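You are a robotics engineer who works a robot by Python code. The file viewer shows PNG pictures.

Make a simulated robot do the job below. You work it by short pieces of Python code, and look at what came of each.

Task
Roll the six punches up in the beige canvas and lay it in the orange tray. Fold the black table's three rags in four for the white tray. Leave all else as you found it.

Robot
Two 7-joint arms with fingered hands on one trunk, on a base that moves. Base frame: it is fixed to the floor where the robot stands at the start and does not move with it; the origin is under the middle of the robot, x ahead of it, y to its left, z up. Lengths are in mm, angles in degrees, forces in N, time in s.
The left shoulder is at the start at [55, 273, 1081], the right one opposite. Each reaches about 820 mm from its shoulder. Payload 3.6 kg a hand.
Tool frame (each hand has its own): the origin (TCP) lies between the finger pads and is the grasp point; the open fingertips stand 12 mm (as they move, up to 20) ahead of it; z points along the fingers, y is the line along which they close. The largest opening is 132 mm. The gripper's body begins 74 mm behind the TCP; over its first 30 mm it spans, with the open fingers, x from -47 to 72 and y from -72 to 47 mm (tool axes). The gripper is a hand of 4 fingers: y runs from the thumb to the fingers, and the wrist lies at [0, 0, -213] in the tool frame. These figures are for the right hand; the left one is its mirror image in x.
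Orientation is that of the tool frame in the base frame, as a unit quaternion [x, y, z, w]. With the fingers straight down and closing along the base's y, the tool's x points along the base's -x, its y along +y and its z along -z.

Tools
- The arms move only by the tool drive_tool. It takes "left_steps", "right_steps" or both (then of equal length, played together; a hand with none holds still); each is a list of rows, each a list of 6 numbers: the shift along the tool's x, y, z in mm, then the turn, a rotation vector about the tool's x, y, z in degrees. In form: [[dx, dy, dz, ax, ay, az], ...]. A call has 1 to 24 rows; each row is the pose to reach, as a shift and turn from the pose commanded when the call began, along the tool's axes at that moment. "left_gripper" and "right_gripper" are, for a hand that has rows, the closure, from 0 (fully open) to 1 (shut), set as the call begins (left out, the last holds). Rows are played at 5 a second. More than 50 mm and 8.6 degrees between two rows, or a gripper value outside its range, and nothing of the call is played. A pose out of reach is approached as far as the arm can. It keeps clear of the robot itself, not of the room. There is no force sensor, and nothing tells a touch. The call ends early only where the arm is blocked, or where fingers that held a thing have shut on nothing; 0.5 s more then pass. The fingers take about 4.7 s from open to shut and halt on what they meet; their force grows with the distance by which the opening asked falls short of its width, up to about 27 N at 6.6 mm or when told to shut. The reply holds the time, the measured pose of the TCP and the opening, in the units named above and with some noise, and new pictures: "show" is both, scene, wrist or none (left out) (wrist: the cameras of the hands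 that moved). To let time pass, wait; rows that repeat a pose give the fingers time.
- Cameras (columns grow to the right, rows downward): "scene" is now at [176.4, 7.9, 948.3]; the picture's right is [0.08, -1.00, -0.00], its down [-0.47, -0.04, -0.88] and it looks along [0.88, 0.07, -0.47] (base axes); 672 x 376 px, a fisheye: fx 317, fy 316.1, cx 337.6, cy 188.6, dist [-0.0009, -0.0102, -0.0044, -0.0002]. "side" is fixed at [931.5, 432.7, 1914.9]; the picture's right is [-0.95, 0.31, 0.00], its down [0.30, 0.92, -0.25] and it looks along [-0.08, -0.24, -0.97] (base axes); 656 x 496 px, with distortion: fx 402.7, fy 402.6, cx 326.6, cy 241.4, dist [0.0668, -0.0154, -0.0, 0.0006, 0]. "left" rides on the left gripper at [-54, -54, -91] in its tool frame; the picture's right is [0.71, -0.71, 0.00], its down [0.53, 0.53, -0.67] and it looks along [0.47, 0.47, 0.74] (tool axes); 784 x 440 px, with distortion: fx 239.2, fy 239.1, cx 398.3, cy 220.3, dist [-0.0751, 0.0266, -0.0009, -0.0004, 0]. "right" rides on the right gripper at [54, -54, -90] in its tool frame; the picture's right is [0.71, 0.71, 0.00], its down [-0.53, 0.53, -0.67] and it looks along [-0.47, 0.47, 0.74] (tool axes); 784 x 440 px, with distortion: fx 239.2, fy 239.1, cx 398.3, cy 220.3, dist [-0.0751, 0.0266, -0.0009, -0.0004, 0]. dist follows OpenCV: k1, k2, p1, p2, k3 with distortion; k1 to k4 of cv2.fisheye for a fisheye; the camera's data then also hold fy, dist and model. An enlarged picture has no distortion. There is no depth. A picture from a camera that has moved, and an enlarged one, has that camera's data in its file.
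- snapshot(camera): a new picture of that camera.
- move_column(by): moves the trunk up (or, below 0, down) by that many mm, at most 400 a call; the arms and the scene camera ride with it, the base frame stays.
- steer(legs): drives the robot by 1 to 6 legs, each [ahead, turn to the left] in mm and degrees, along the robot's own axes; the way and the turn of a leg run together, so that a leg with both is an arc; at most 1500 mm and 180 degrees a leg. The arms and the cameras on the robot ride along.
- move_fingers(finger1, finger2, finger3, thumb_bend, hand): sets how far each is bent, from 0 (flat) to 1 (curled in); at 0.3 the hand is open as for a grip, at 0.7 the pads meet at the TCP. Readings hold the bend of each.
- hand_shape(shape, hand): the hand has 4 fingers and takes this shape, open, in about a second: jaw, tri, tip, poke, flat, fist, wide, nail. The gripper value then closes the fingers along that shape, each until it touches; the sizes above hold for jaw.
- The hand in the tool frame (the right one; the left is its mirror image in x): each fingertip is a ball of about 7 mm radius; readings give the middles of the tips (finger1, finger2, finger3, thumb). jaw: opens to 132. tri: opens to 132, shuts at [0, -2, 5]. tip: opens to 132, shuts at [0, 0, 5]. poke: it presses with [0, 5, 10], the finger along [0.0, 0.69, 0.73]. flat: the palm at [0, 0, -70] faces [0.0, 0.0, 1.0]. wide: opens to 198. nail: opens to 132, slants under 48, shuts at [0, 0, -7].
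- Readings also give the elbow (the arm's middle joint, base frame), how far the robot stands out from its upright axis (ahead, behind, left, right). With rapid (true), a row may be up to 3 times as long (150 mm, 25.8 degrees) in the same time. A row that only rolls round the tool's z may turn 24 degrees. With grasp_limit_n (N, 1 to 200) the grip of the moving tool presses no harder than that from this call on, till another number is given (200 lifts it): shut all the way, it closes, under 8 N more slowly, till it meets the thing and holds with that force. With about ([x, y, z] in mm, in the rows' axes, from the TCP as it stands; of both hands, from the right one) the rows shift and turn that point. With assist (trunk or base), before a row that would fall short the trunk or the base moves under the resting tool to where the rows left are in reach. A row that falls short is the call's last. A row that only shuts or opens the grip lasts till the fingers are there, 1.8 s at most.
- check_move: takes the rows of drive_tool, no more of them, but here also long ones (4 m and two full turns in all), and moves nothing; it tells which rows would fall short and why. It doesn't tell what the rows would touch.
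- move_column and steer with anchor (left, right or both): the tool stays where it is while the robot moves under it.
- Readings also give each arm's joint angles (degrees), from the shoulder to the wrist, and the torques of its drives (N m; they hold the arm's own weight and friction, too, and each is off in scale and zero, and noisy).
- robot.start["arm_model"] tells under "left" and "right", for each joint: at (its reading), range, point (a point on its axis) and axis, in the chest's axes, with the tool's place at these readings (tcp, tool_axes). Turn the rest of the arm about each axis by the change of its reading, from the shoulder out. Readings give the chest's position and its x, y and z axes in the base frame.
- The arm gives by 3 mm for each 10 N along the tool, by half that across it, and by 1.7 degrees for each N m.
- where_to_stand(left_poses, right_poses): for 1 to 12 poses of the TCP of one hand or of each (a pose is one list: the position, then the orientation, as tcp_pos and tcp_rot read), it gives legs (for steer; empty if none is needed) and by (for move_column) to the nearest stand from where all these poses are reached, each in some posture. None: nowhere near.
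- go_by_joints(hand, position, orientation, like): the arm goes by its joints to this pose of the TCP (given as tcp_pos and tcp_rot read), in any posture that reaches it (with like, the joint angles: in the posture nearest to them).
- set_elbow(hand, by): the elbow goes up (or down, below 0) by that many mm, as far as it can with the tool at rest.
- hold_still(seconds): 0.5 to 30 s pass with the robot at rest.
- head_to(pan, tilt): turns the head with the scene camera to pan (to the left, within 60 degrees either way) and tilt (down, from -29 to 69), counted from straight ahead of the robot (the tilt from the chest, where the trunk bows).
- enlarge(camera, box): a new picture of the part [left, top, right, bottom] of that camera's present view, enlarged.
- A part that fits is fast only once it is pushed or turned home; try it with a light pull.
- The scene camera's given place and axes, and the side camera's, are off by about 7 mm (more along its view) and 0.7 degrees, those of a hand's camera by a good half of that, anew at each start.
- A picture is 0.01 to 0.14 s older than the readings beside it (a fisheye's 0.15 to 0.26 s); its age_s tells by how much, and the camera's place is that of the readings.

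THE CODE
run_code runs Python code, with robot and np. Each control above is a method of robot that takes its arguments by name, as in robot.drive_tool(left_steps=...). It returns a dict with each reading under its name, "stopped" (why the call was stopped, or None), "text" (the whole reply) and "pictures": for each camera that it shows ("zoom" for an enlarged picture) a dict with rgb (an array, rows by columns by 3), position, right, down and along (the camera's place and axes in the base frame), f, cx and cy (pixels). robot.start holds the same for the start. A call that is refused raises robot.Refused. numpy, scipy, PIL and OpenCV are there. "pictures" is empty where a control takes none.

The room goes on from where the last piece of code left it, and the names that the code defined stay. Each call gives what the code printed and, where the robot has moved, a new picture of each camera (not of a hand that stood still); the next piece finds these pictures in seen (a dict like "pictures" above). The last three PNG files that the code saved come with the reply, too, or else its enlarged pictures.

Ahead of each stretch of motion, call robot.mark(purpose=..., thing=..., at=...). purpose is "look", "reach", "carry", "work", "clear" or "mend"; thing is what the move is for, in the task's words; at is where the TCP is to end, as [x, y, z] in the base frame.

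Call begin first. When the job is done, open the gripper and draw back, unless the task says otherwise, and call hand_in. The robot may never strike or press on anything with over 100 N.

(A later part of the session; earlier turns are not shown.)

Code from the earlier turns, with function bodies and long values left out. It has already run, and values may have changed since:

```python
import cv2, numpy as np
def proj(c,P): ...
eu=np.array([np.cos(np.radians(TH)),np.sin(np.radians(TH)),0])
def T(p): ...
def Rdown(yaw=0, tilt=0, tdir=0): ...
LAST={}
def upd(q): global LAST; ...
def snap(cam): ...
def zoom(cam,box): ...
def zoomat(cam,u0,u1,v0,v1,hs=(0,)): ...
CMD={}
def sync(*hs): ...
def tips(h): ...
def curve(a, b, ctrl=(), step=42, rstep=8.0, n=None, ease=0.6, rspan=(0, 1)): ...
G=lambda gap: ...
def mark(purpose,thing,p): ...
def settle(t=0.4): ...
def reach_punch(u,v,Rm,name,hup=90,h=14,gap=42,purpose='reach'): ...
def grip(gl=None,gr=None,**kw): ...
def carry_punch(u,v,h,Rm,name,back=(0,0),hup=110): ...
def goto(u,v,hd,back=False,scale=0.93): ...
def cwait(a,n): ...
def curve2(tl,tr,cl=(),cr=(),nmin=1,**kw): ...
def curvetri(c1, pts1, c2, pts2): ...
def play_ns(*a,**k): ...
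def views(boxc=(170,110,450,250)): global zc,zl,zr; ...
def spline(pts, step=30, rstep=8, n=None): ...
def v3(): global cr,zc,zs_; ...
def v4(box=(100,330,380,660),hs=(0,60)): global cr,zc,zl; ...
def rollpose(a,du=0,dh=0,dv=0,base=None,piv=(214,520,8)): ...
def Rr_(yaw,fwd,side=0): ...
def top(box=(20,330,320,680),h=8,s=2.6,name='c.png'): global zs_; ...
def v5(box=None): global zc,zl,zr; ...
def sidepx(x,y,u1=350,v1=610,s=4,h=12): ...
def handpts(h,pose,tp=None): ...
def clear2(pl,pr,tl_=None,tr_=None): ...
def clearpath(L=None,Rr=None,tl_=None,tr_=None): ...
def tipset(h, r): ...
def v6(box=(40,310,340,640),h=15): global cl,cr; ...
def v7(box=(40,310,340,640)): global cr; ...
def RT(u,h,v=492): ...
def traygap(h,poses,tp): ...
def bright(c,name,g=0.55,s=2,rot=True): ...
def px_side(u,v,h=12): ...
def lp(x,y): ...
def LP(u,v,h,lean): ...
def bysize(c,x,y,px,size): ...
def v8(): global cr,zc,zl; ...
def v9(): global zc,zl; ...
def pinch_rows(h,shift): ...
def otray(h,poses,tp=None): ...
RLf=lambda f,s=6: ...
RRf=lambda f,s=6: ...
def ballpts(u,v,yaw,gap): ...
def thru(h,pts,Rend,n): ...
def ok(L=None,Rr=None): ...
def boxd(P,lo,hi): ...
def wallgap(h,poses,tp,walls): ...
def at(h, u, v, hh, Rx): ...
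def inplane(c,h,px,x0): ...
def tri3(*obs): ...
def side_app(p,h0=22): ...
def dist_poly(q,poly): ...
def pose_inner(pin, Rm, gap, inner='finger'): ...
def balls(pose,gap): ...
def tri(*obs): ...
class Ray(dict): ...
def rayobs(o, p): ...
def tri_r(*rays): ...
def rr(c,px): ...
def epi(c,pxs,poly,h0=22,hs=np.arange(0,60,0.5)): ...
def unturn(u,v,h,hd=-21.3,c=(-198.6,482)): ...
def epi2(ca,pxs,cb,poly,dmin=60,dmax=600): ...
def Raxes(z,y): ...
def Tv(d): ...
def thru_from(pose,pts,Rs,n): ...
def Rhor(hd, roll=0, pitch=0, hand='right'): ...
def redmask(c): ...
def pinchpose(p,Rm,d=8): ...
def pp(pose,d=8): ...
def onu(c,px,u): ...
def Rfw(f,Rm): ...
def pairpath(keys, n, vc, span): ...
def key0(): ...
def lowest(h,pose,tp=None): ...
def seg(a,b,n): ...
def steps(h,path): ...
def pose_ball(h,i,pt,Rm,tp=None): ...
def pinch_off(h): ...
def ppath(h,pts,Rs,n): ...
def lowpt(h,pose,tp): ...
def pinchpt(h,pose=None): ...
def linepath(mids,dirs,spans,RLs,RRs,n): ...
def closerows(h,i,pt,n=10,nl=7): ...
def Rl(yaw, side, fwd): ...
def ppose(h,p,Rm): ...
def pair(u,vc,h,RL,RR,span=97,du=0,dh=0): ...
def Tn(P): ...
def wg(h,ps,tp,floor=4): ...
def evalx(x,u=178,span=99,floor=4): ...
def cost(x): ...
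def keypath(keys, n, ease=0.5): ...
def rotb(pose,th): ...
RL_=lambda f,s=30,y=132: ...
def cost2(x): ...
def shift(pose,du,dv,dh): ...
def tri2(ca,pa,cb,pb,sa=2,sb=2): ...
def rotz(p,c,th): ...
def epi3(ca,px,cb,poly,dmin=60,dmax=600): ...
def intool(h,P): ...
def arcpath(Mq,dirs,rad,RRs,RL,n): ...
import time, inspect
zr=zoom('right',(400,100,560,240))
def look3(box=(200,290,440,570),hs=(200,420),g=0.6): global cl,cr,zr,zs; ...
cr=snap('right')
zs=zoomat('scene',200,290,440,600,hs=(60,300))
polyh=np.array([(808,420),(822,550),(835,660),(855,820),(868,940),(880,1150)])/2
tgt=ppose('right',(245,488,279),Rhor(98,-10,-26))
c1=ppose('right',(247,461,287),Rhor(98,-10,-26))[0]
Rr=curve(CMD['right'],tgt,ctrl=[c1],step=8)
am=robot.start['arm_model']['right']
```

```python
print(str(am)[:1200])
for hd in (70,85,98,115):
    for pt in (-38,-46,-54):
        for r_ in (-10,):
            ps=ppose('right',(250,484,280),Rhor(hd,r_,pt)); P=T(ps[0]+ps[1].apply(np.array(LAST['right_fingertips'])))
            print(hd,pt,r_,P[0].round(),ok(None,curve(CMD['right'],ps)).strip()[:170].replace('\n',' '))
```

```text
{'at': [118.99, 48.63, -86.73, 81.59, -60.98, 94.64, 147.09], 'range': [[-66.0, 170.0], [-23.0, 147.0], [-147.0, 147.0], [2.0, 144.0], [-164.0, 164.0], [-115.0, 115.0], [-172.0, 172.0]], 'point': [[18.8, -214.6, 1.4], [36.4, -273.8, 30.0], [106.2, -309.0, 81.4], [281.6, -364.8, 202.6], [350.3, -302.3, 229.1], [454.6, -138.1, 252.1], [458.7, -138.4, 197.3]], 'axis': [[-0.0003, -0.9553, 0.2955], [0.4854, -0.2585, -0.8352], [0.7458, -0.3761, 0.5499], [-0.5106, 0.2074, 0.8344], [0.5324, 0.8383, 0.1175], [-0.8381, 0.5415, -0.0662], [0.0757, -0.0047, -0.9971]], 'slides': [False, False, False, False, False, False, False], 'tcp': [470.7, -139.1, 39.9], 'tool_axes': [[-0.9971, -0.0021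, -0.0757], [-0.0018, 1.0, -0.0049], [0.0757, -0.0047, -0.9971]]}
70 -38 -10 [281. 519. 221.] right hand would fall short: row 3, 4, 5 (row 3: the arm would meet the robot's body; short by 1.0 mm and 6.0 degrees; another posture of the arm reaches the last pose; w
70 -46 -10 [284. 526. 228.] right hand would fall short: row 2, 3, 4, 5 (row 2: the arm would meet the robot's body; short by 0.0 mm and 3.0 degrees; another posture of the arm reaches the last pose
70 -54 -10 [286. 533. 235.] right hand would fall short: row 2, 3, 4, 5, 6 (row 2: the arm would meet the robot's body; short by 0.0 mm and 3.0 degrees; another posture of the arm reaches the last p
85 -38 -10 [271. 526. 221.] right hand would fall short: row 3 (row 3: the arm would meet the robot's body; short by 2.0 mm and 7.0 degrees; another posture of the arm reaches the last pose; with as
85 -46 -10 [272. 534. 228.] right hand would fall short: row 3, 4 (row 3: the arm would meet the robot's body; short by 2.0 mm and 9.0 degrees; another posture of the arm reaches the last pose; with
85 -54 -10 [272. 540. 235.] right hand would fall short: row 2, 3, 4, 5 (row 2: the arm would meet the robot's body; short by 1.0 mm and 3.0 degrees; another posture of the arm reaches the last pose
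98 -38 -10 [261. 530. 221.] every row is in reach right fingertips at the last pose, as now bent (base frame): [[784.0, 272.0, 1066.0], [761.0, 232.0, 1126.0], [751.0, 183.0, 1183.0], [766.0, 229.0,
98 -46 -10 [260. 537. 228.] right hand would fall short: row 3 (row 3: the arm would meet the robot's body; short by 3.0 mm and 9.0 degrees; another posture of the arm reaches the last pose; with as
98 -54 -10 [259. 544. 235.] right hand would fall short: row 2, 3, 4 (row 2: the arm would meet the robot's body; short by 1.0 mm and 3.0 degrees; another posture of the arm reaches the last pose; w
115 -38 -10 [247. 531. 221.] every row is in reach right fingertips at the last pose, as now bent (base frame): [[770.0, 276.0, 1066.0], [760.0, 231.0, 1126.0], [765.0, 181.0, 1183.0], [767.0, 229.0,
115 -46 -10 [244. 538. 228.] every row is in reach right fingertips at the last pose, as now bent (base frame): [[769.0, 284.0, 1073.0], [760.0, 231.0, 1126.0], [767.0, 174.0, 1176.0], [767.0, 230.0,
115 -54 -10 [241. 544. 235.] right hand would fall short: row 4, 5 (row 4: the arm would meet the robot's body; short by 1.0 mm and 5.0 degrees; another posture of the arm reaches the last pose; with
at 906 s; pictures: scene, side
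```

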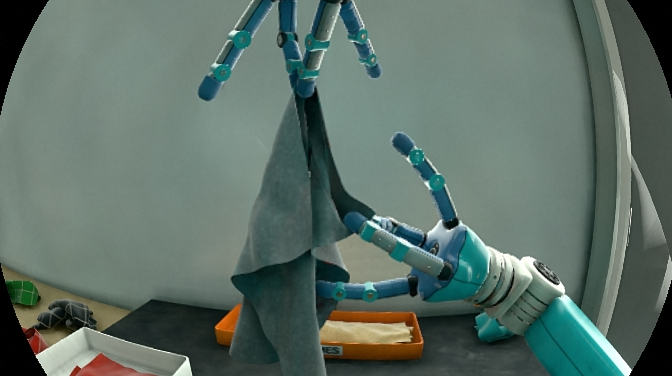

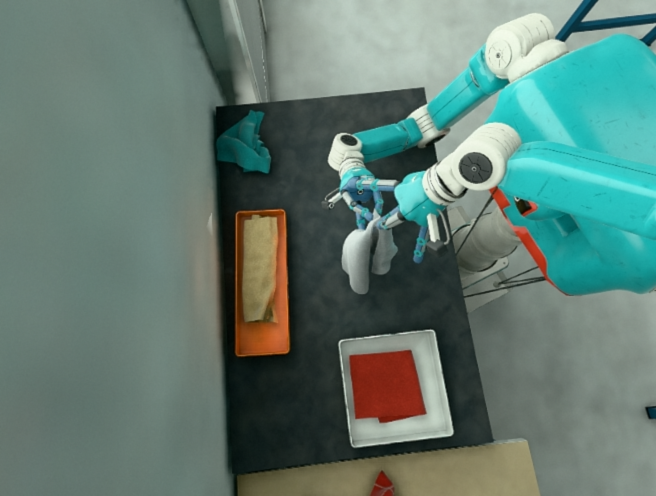

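```python
tr=ppose('right',(262,478,284),Rhor(112,-10,-44)); tl=ppose('left',(249,530,395),Rdown(116,28,0))
L,Rr=curve2(tl,tr,rstep=4.5)
print(len(L),ok(L,Rr)[:60],clearpath(L,Rr),[round(float(np.linalg.norm(pinchpt('right',p)-pinchpt('left')))) for p in Rr])
print([T(p[0]+p[1].apply(np.array(LAST['right_fingertips'])[0])).round() for p in Rr])
if ok(L,Rr).startswith('every'):
    mark('work','grey rag: fold in half',Rr[-1][0]); play_ns(L,Rr); time.sleep(1.5)
    look3(box=(200,290,440,590),hs=(170,410))
```

```text
6 every row is in reach
left fingertips at the last pose, as n [69, 74, 72, 71, 71, 73] [123, 123, 123, 123, 123, 123]
[array([258., 522., 214.]), array([259., 524., 217.]), array([259., 526., 220.]), array([259., 528., 223.]), array([259., 529., 227.]), array([259., 530., 230.])]
left tcp [244.6 529.3 401.2] err [-0.2 -0.1  0. ] rot err 0.2 gap 0.0 tip h [384.7 392.7 418.8 397.3] q [ 151.   23. -116.   86.  -45.   51.   79.]
right tcp [266.6 474.3 280. ] err [-0.6 -0.7  0.4] rot err 0.3 gap 0.0 tip h [230.3 284.8 335.8 284. ] q [  22.   -6.   15.   86.  125.  -87. -173.]
at 909 s; pictures: scene, right, left, side, a.png, b.png, c.png
```

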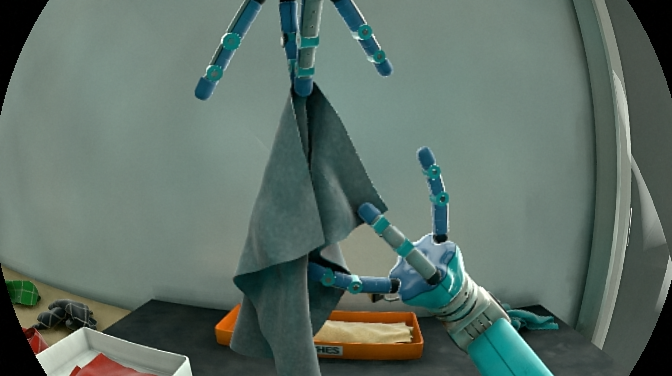

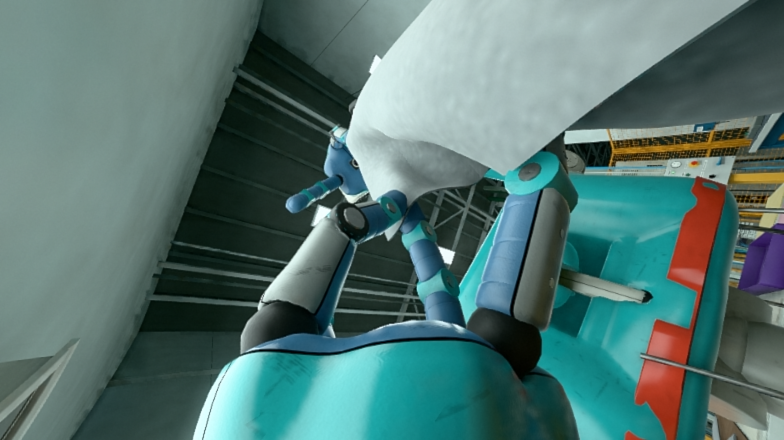

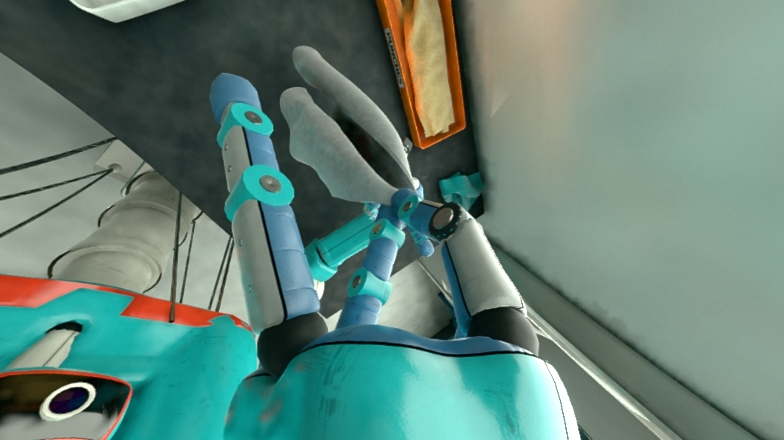

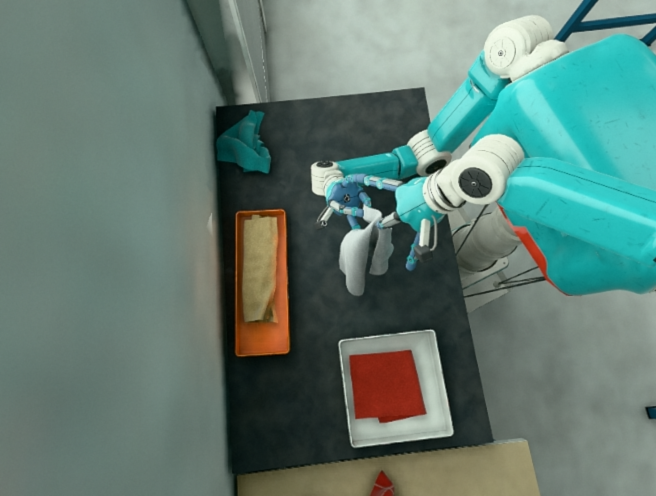

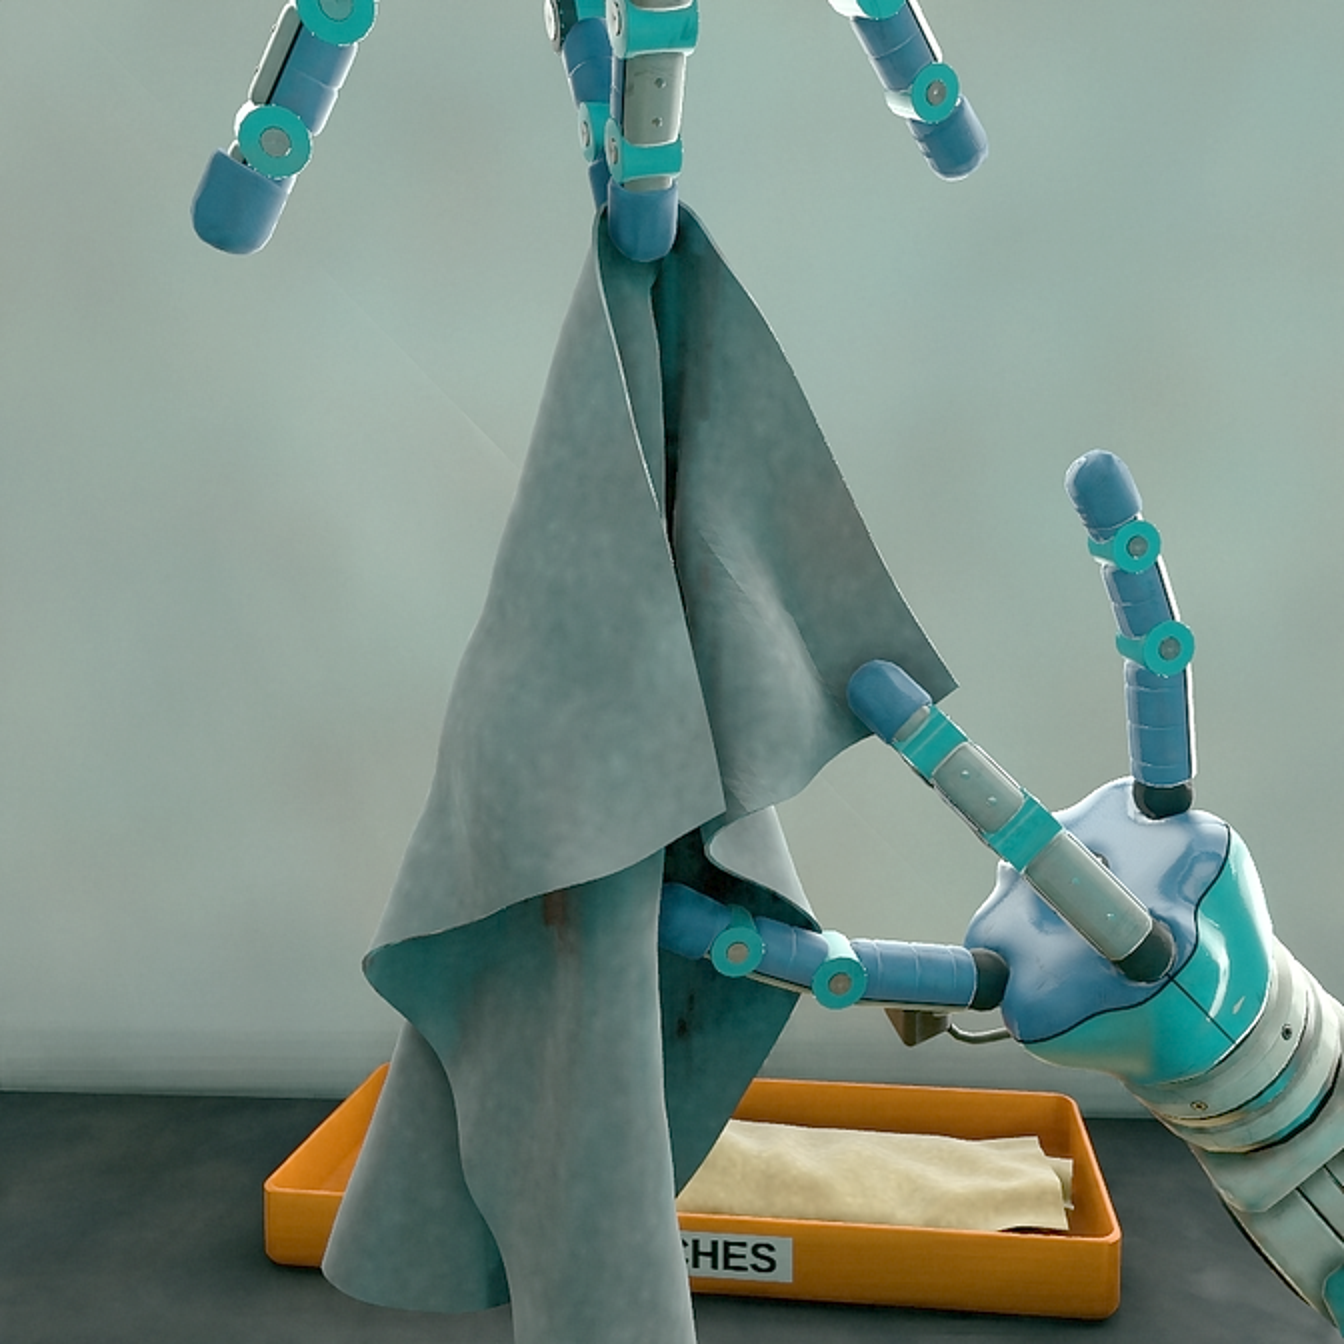

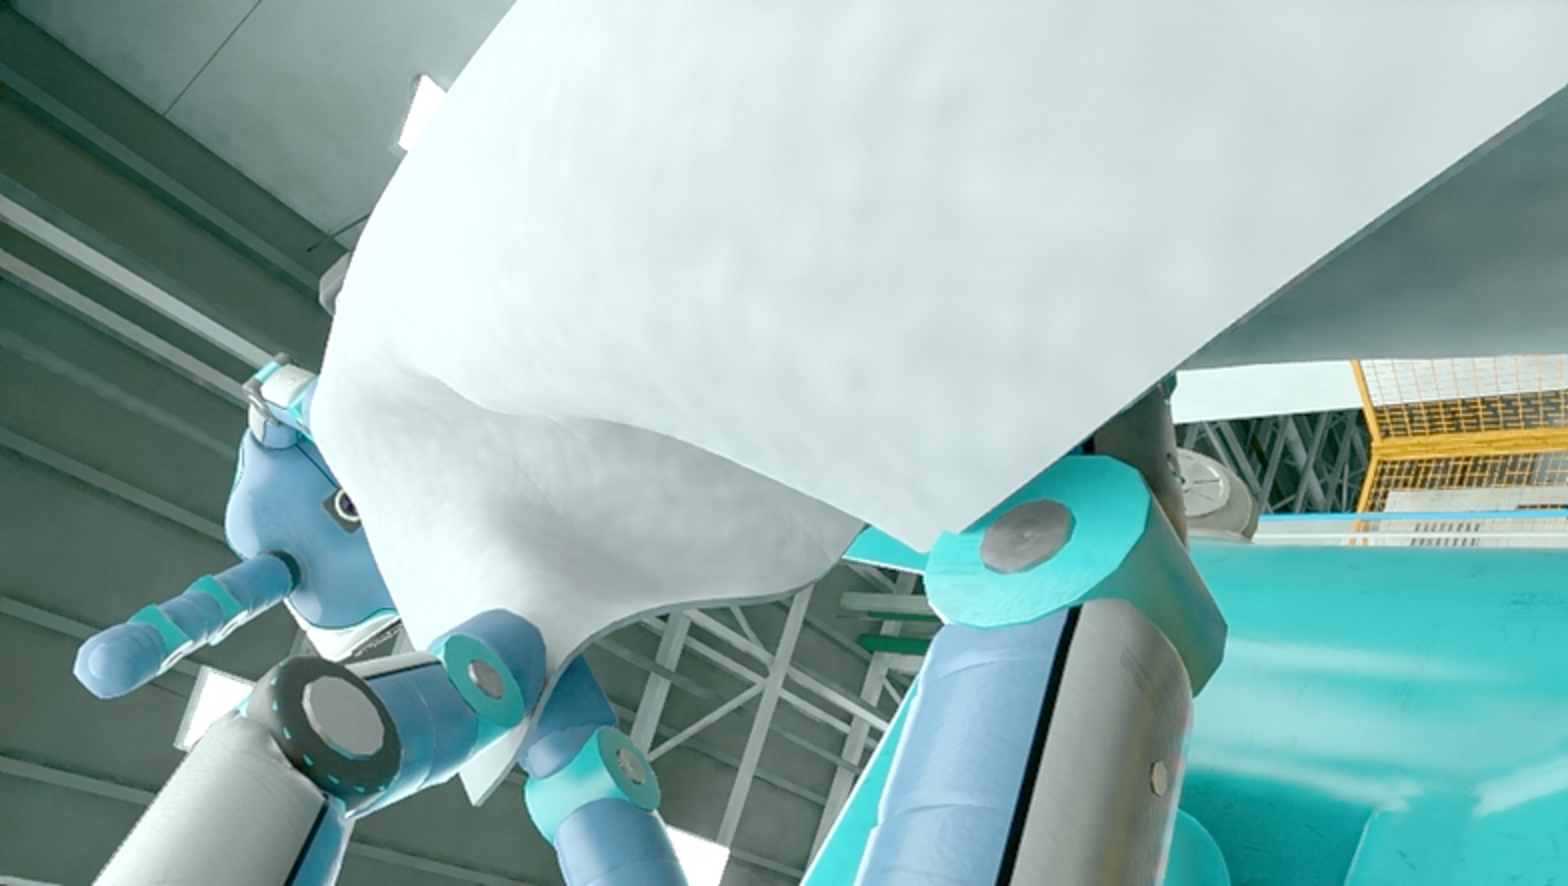

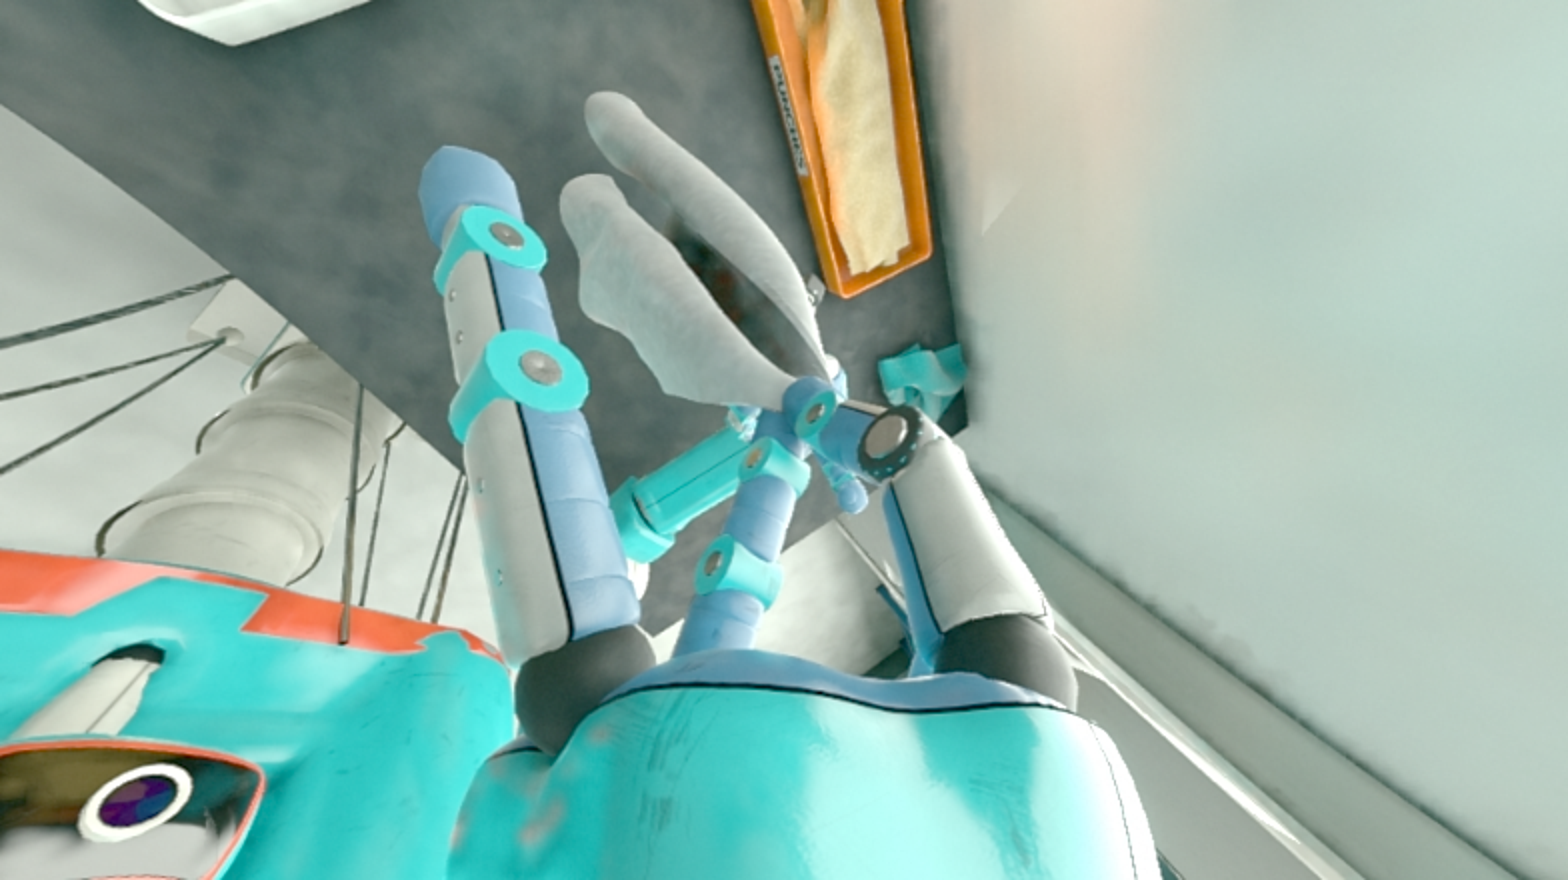

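```python
zs2=zoomat('scene',215,260,470,550,hs=(215,320)); bright(zs2,'a.png',0.55,2,False)
zl=zoom('left',(260,80,440,240)); bright(zl,'b.png',0.7,2,False)
zd=zoomat('side',190,320,430,600,hs=(230,330)); bright(zd,'c.png',0.8,2,False)
```

```text
at 909 s; pictures: a.png, b.png, c.png
```

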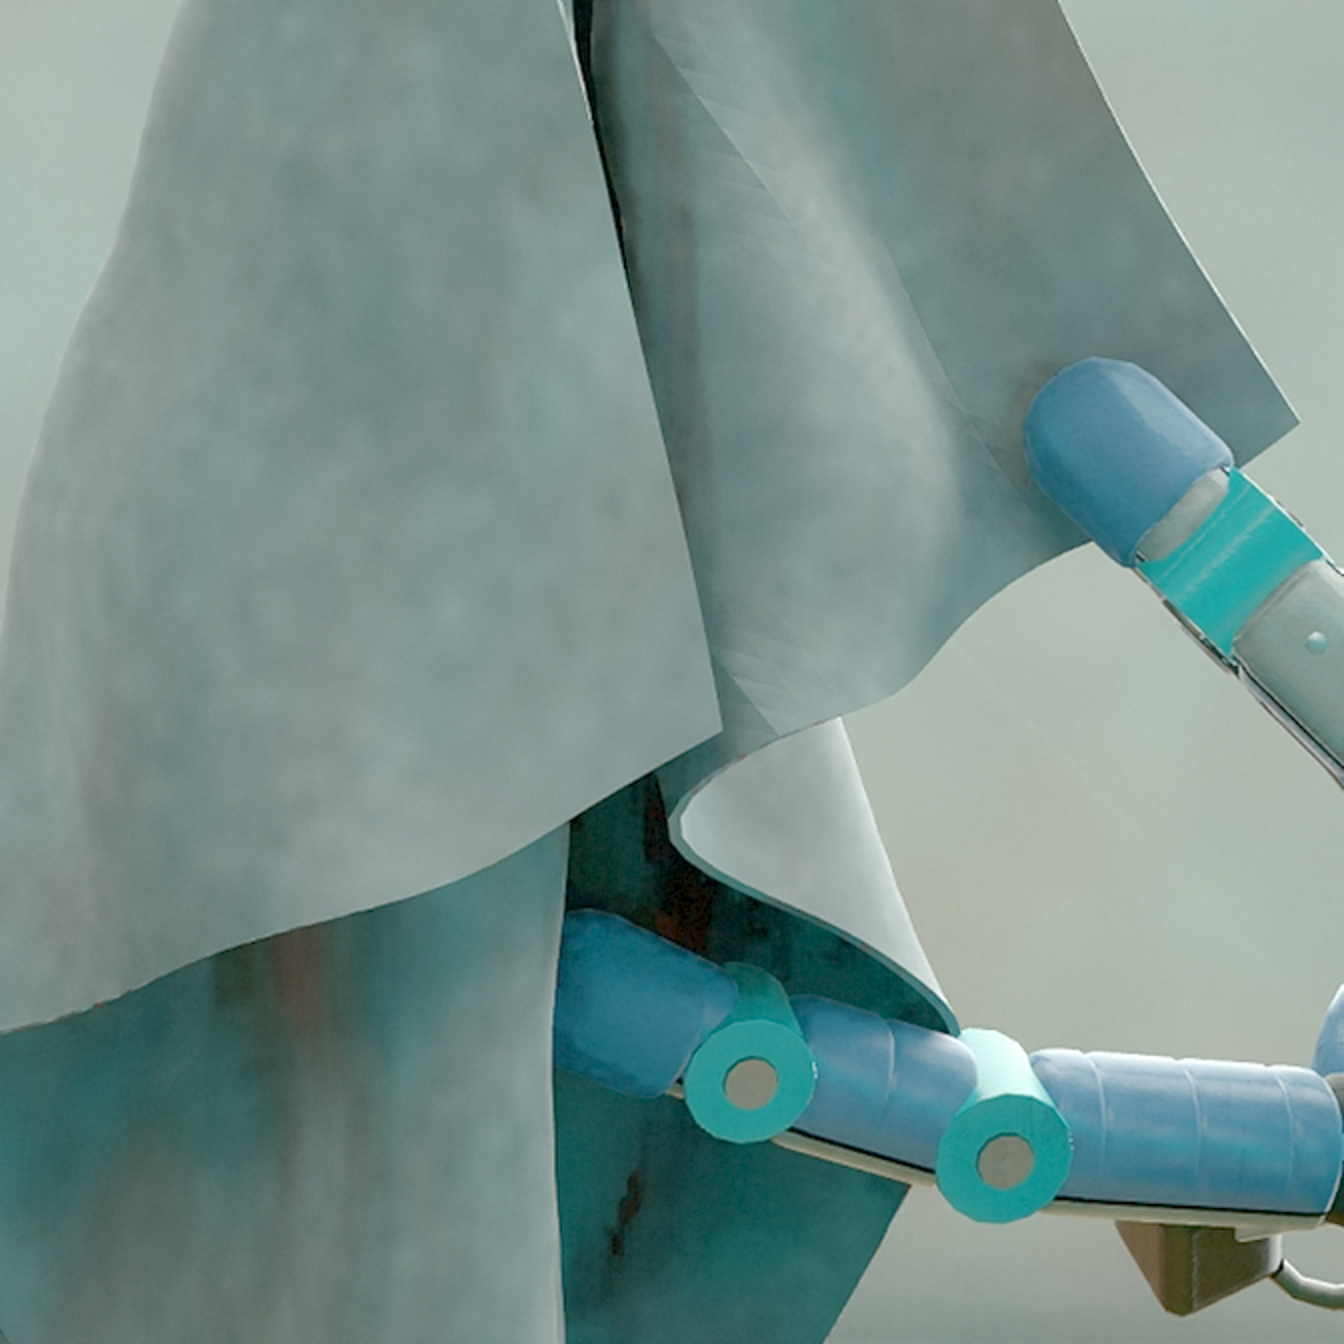

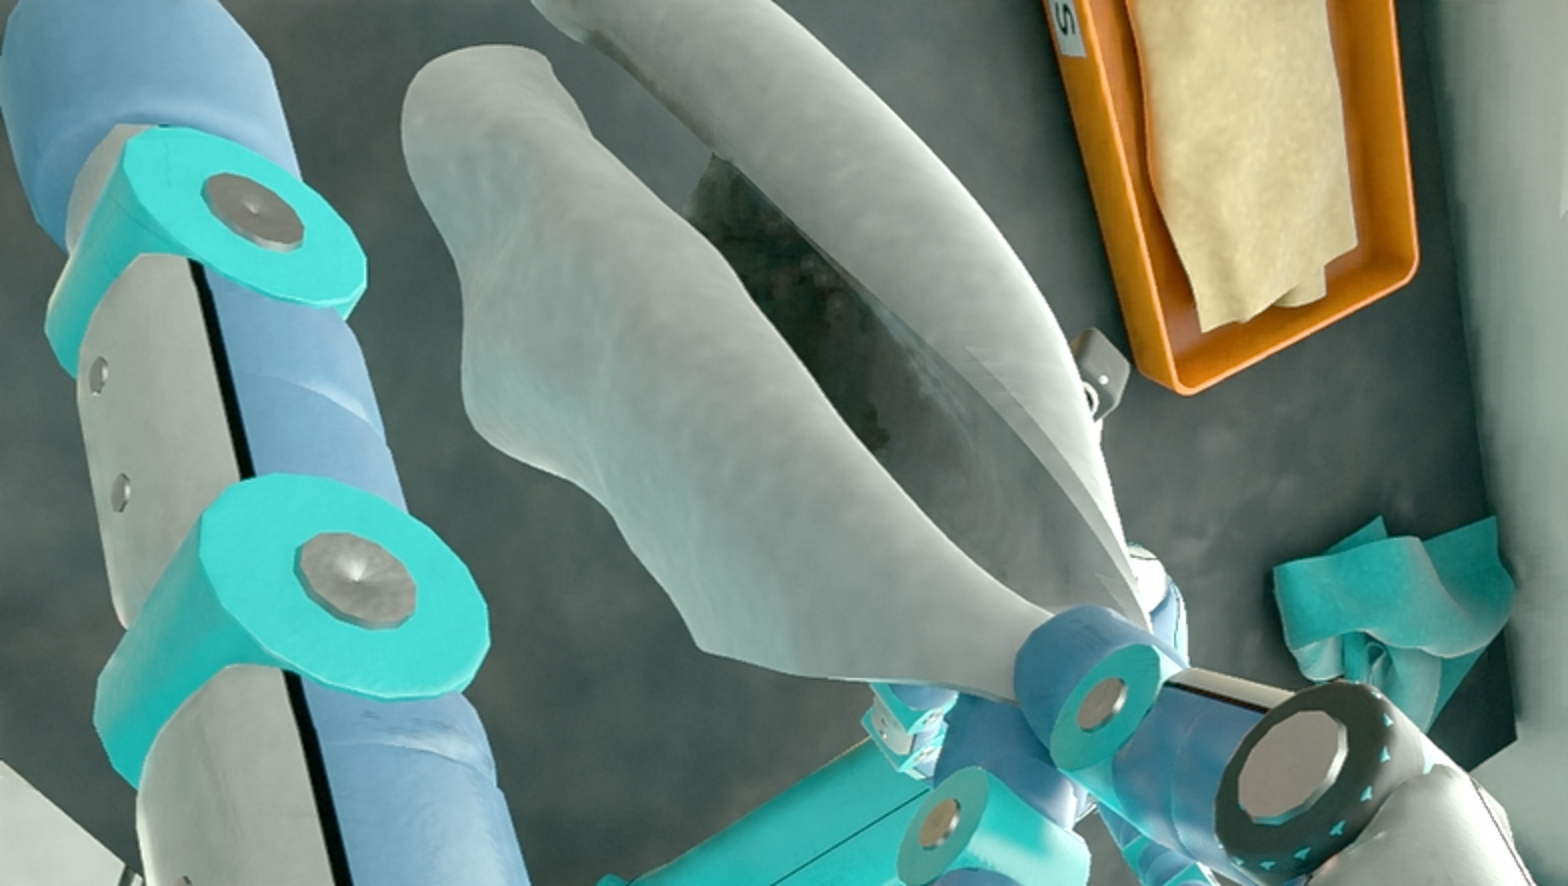

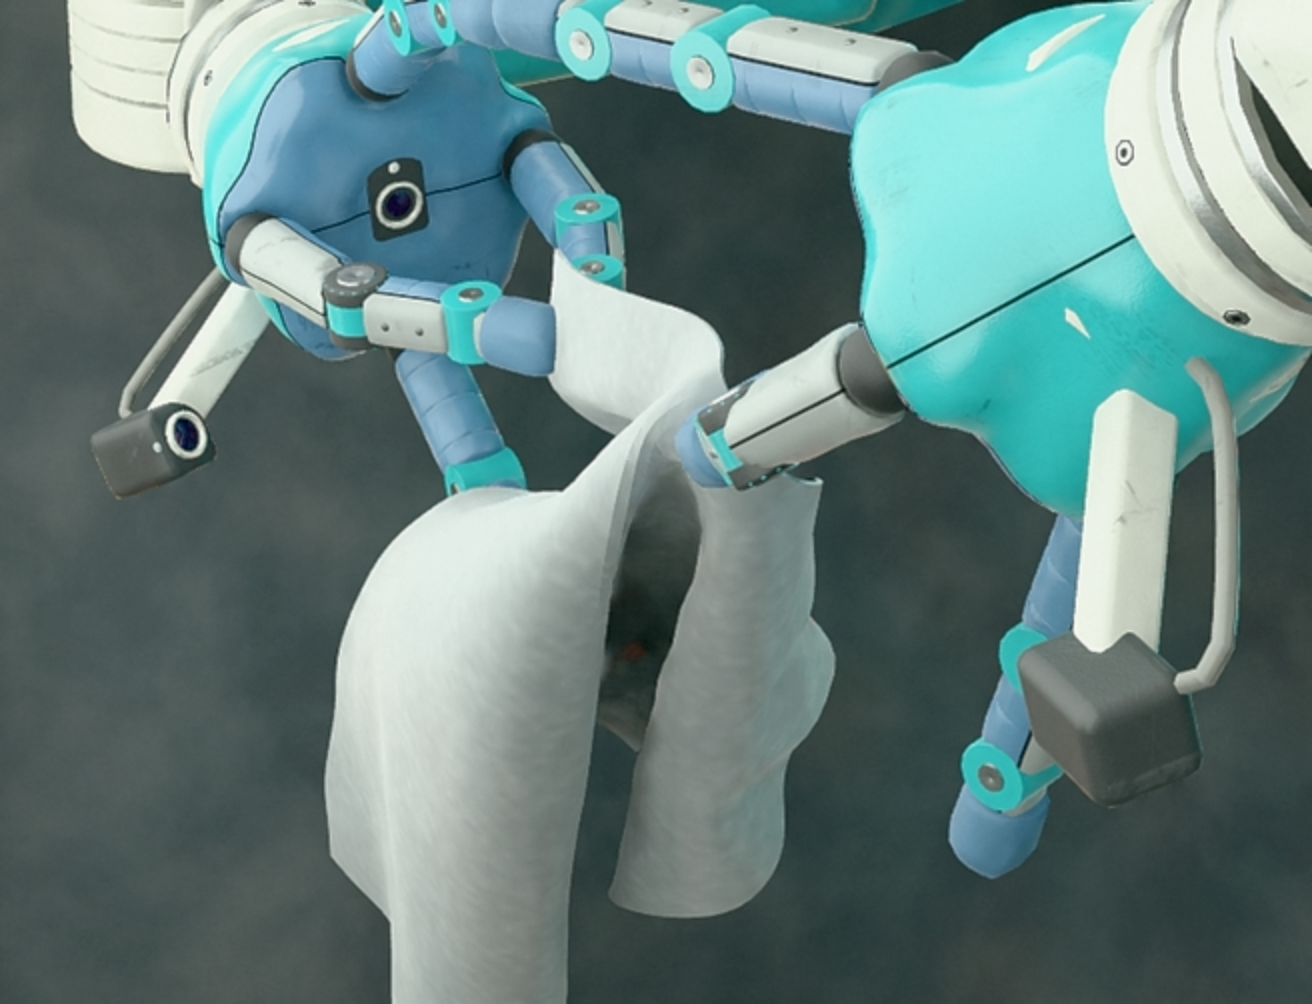

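```python
print('K2 tip',tri2(zs2,(722,728),zl,(703,650)),tri2(zs2,(722,728),zd,(820,482)),tri2(zl,(703,650),zd,(820,482)))
lowedge=np.array([(703,650),(670,595),(630,545),(605,505),(570,480),(500,452),(470,420),(463,380),(465,310)])/2
epi2(zs2,np.array([(722,728),(650,772),(570,820),(460,878),(230,950),(50,1020)])/2,zl,lowedge,150,400)
o,d=rr(zs2,np.array((722,728))/2)
for u in range(205,255,8):
    t=(u-T(o)[0])/(d@eu); P=o+t*d; print(T(P),(proj(zr,P)*2).round(),(proj(zl,P)*2).round(),(proj(zd,P)*2).round())
print('K1 tip',tri2(zs2,(1299,422),zd,(556,250)))
```

```text
K2 tip (array([217.9, 498.1, 266.2]), [9.2, 9.2]) (array([208.5, 506.5, 263.6]), [1.0, 1.0]) (array([222.3, 526.3, 339.1]), [2.0, 2.0])
[361. 364.] 0.5 [219.2 506.4 261.4]
[325. 386.] 0.6 [218.8 512.5 257.7]
[285. 410.] 0.7 [217.5 519.1 253.8]
[230. 439.] 0.5 [212.1 527.5 250.3]
[115. 475.] 0.2 [210.1 546.2 244.6]
[ 25. 510.] 30.4 [213.4 562.3 237.4]
[205.  505.3 264.7] [911. 646.] [585. 614.] [834. 469.]
[213.  505.9 262.8] [898. 626.] [620. 586.] [797. 478.]
[221.  506.6 261. ] [885. 605.] [654. 558.] [760. 487.]
[229.  507.2 259.2] [870. 581.] [688. 531.] [723. 495.]
[237.  507.9 257.3] [854. 555.] [721. 504.] [687. 504.]
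[245.  508.5 255.5] [837. 527.] [753. 478.] [650. 513.]
[253.  509.2 253.7] [817. 495.] [785. 452.] [614. 521.]
K1 tip (array([261.6, 454. , 282.5]), [0.7, 0.7])
at 909 s; pictures: none, as the robot has not moved
```

```python
tp42=tipset('right',[95,28,95,28])
Rg=Rhor(92,-14,-20)
pA=pose_ball('right',3,(266,484,277),Rhor(102,-12,-34),tp42)
pB=pose_ball('right',3,(263,512,270),Rg,tp42)
Rr=seg(CMD['right'],pA,7)+seg(pA,pB,6)
for p in (pA,pB): print(T(p[0]+p[1].apply(np.array(tp42))).round())
s=ok(None,Rr); print(s[:200],clearpath(None,Rr,None,tp42))
if s.startswith('every'):
    mark('reach','grey rag: both corners',pB[0]); play_ns(None,Rr[:7],gr=G(42)); time.sleep(1.0)
    print(T(tips('right')).round())
    look3(box=(200,290,440,590),hs=(170,410))
```

```text
[[250. 525. 187.]
 [211. 479. 267.]
 [233. 415. 341.]
 [266. 484. 277.]]
[[258. 532. 172.]
 [209. 515. 257.]
 [214. 467. 345.]
 [263. 512. 270.]]
every row is in reach
right fingertips at the last pose, as now bent (base frame): [[778.0, 281.0, 1040.0], [750.0, 265.0, 1108.0], [733.0, 238.0, 1178.0], [755.0, 261.0, 1109.0]]
 [76, 76, 76, 77, 78, 80, 82, 80, 79, 75, 68, 61, 54]
right tcp [240.1 475.8 268.7] err [ 0.6 -0.7 -0.1] rot err 0.3 gap 42.4 tip h [192.9 266.8 339.3 276.7] q [  13.   -7.   14.  102.  113.  -81. -172.]
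[[249. 525. 193.]
 [212. 477. 267.]
 [234. 421. 339.]
 [266. 482. 277.]]
at 914 s; pictures: scene, right, side, a.png, b.png, c.png
```

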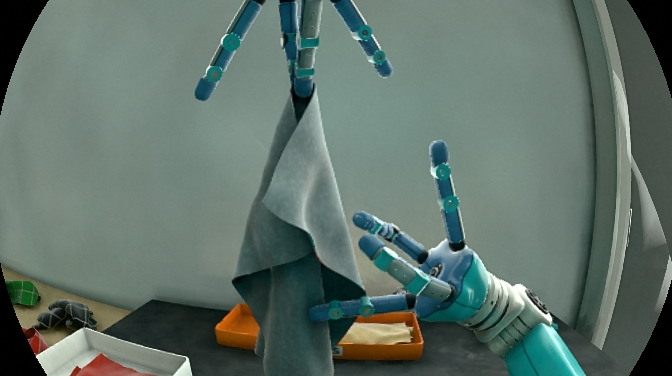

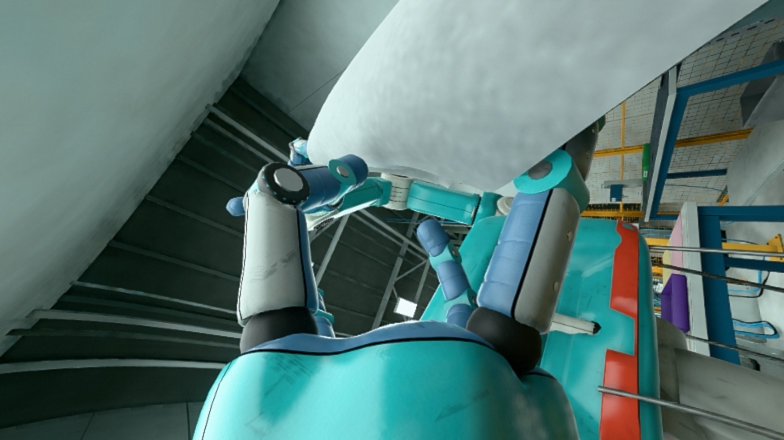

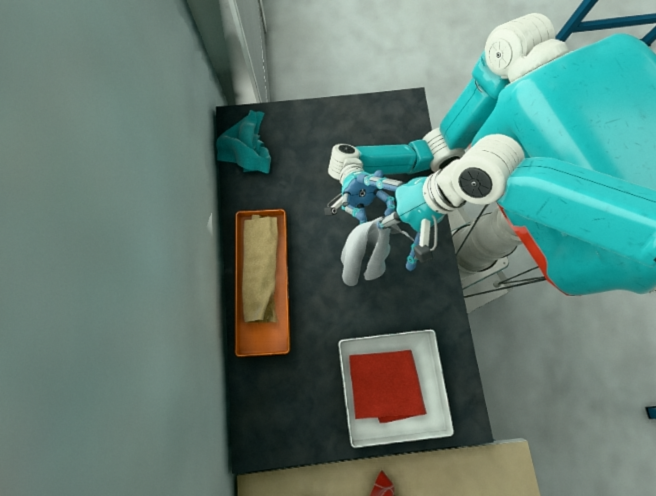

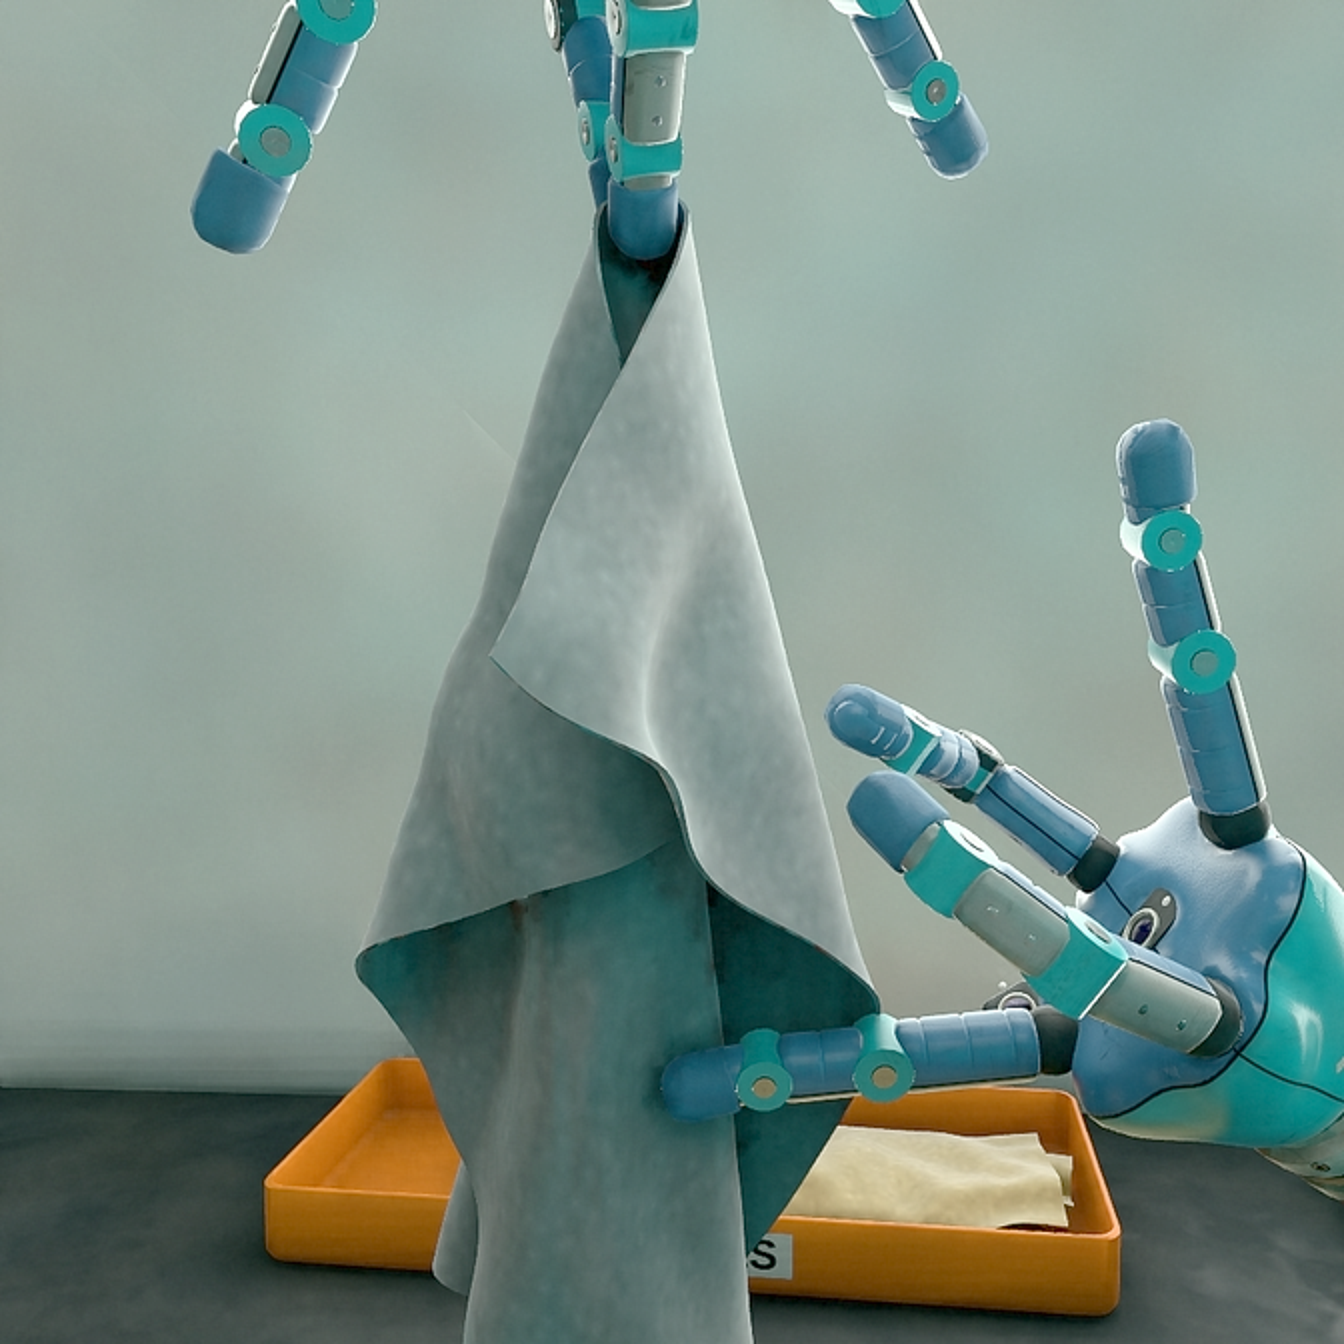

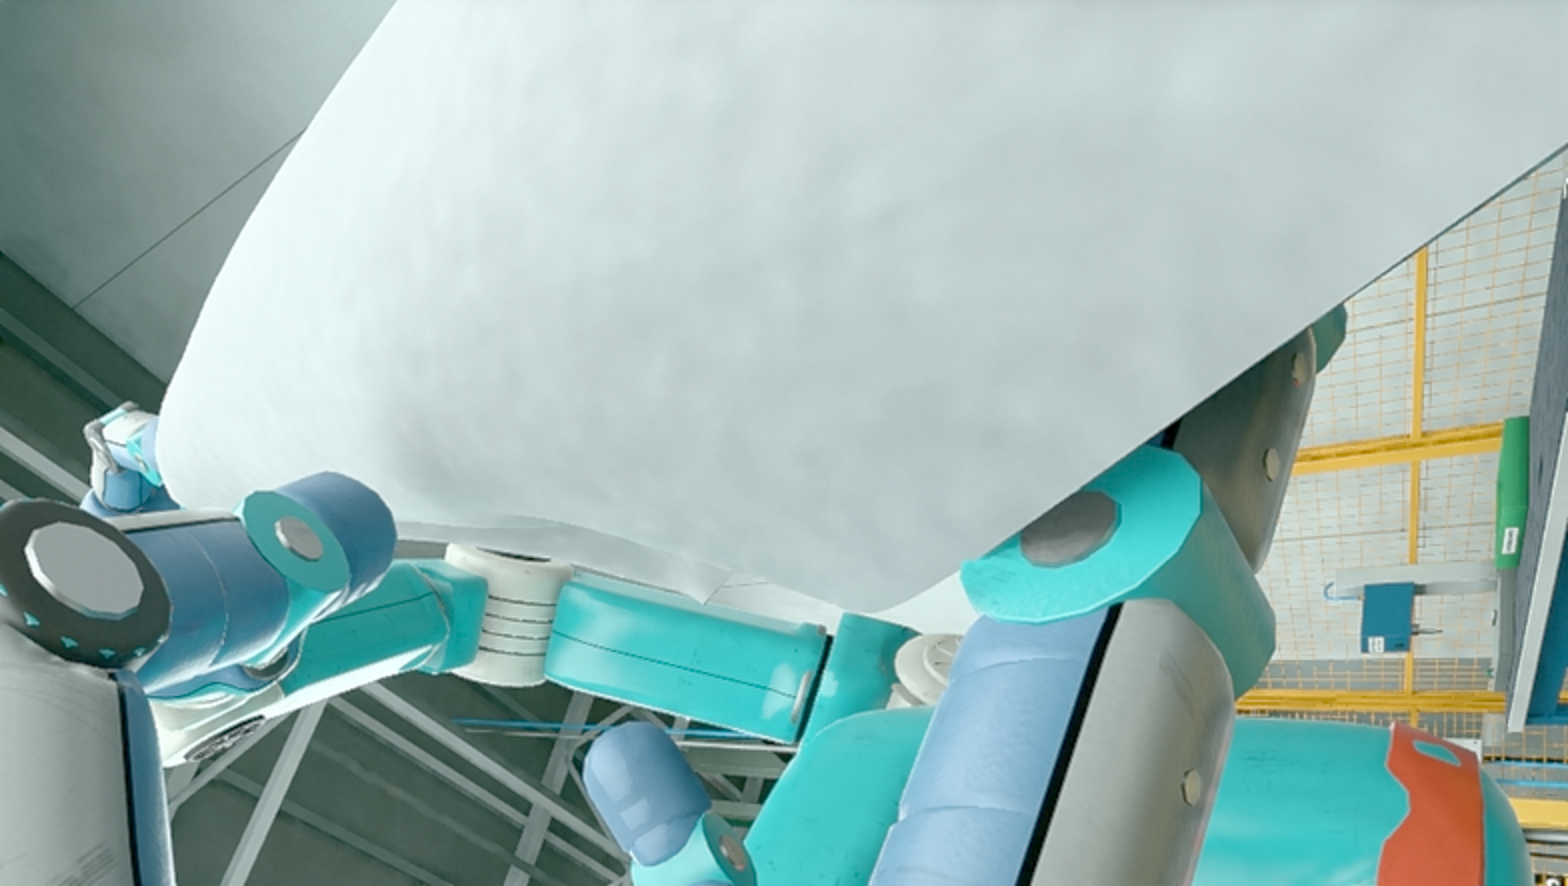

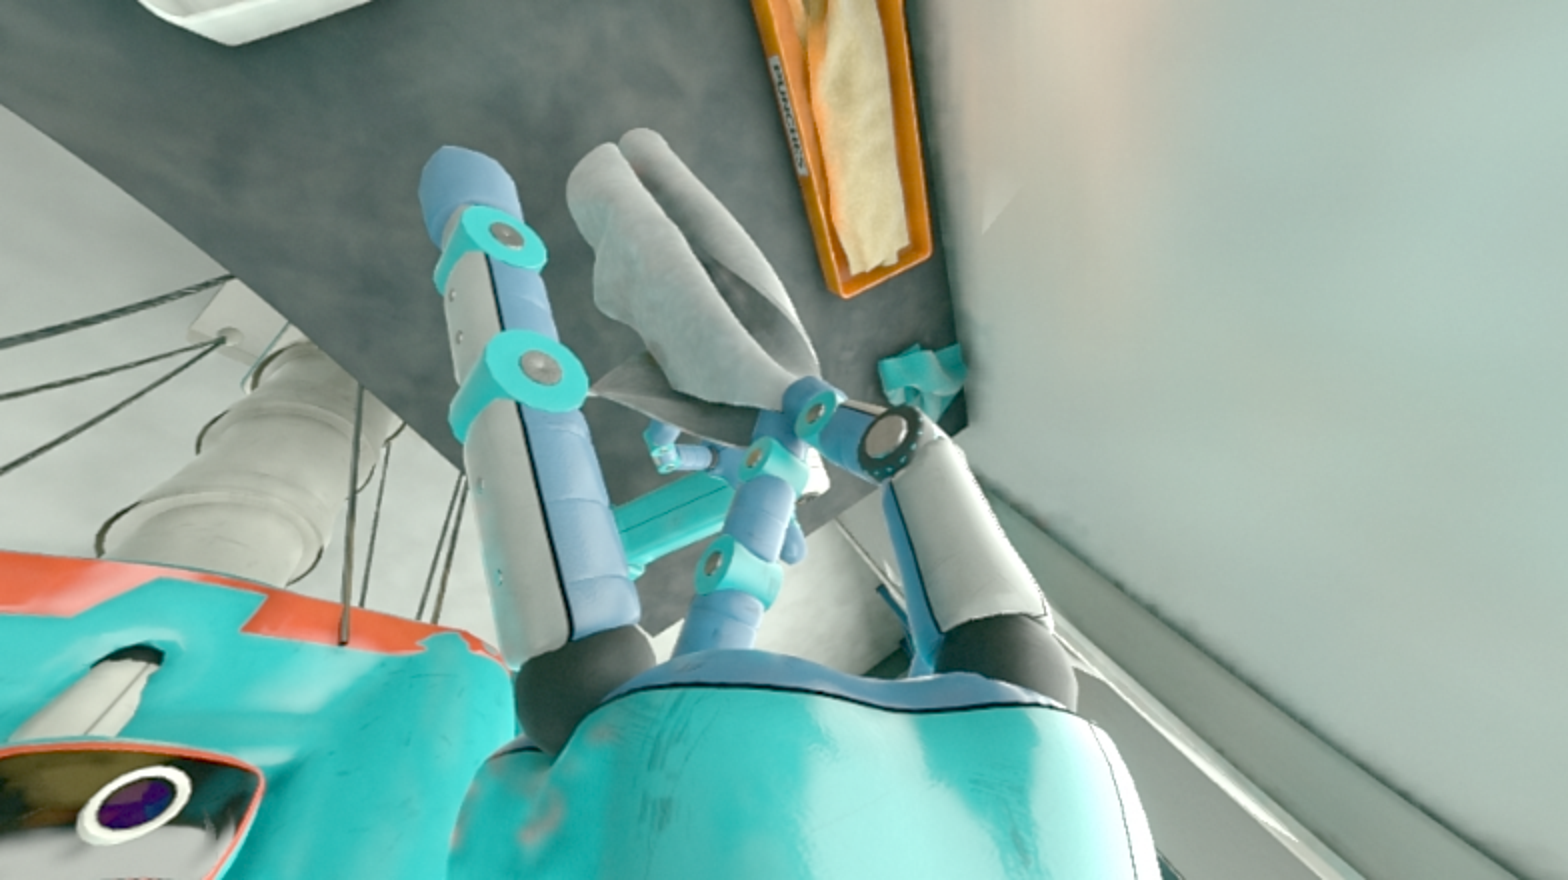

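```python
mark('look','grey rag',CMD['right'][0])
upd(robot.head_to(pan=-14,tilt=22)); sync('left','right')
zs=zoomat('scene',200,300,440,640,hs=(50,300)); bright(zs,'a.png',0.6,2,False)
cr=snap('right'); bright(cr,'b.png',0.7,2,False)
zd=zoomat('side',170,330,430,640,hs=(80,330)); bright(zd,'c.png',0.8,2,False)
print(pinchpt('left'))
```

```text
[249.  530.1 394.9]
at 915 s; pictures: scene, side, a.png, b.png, c.png
```

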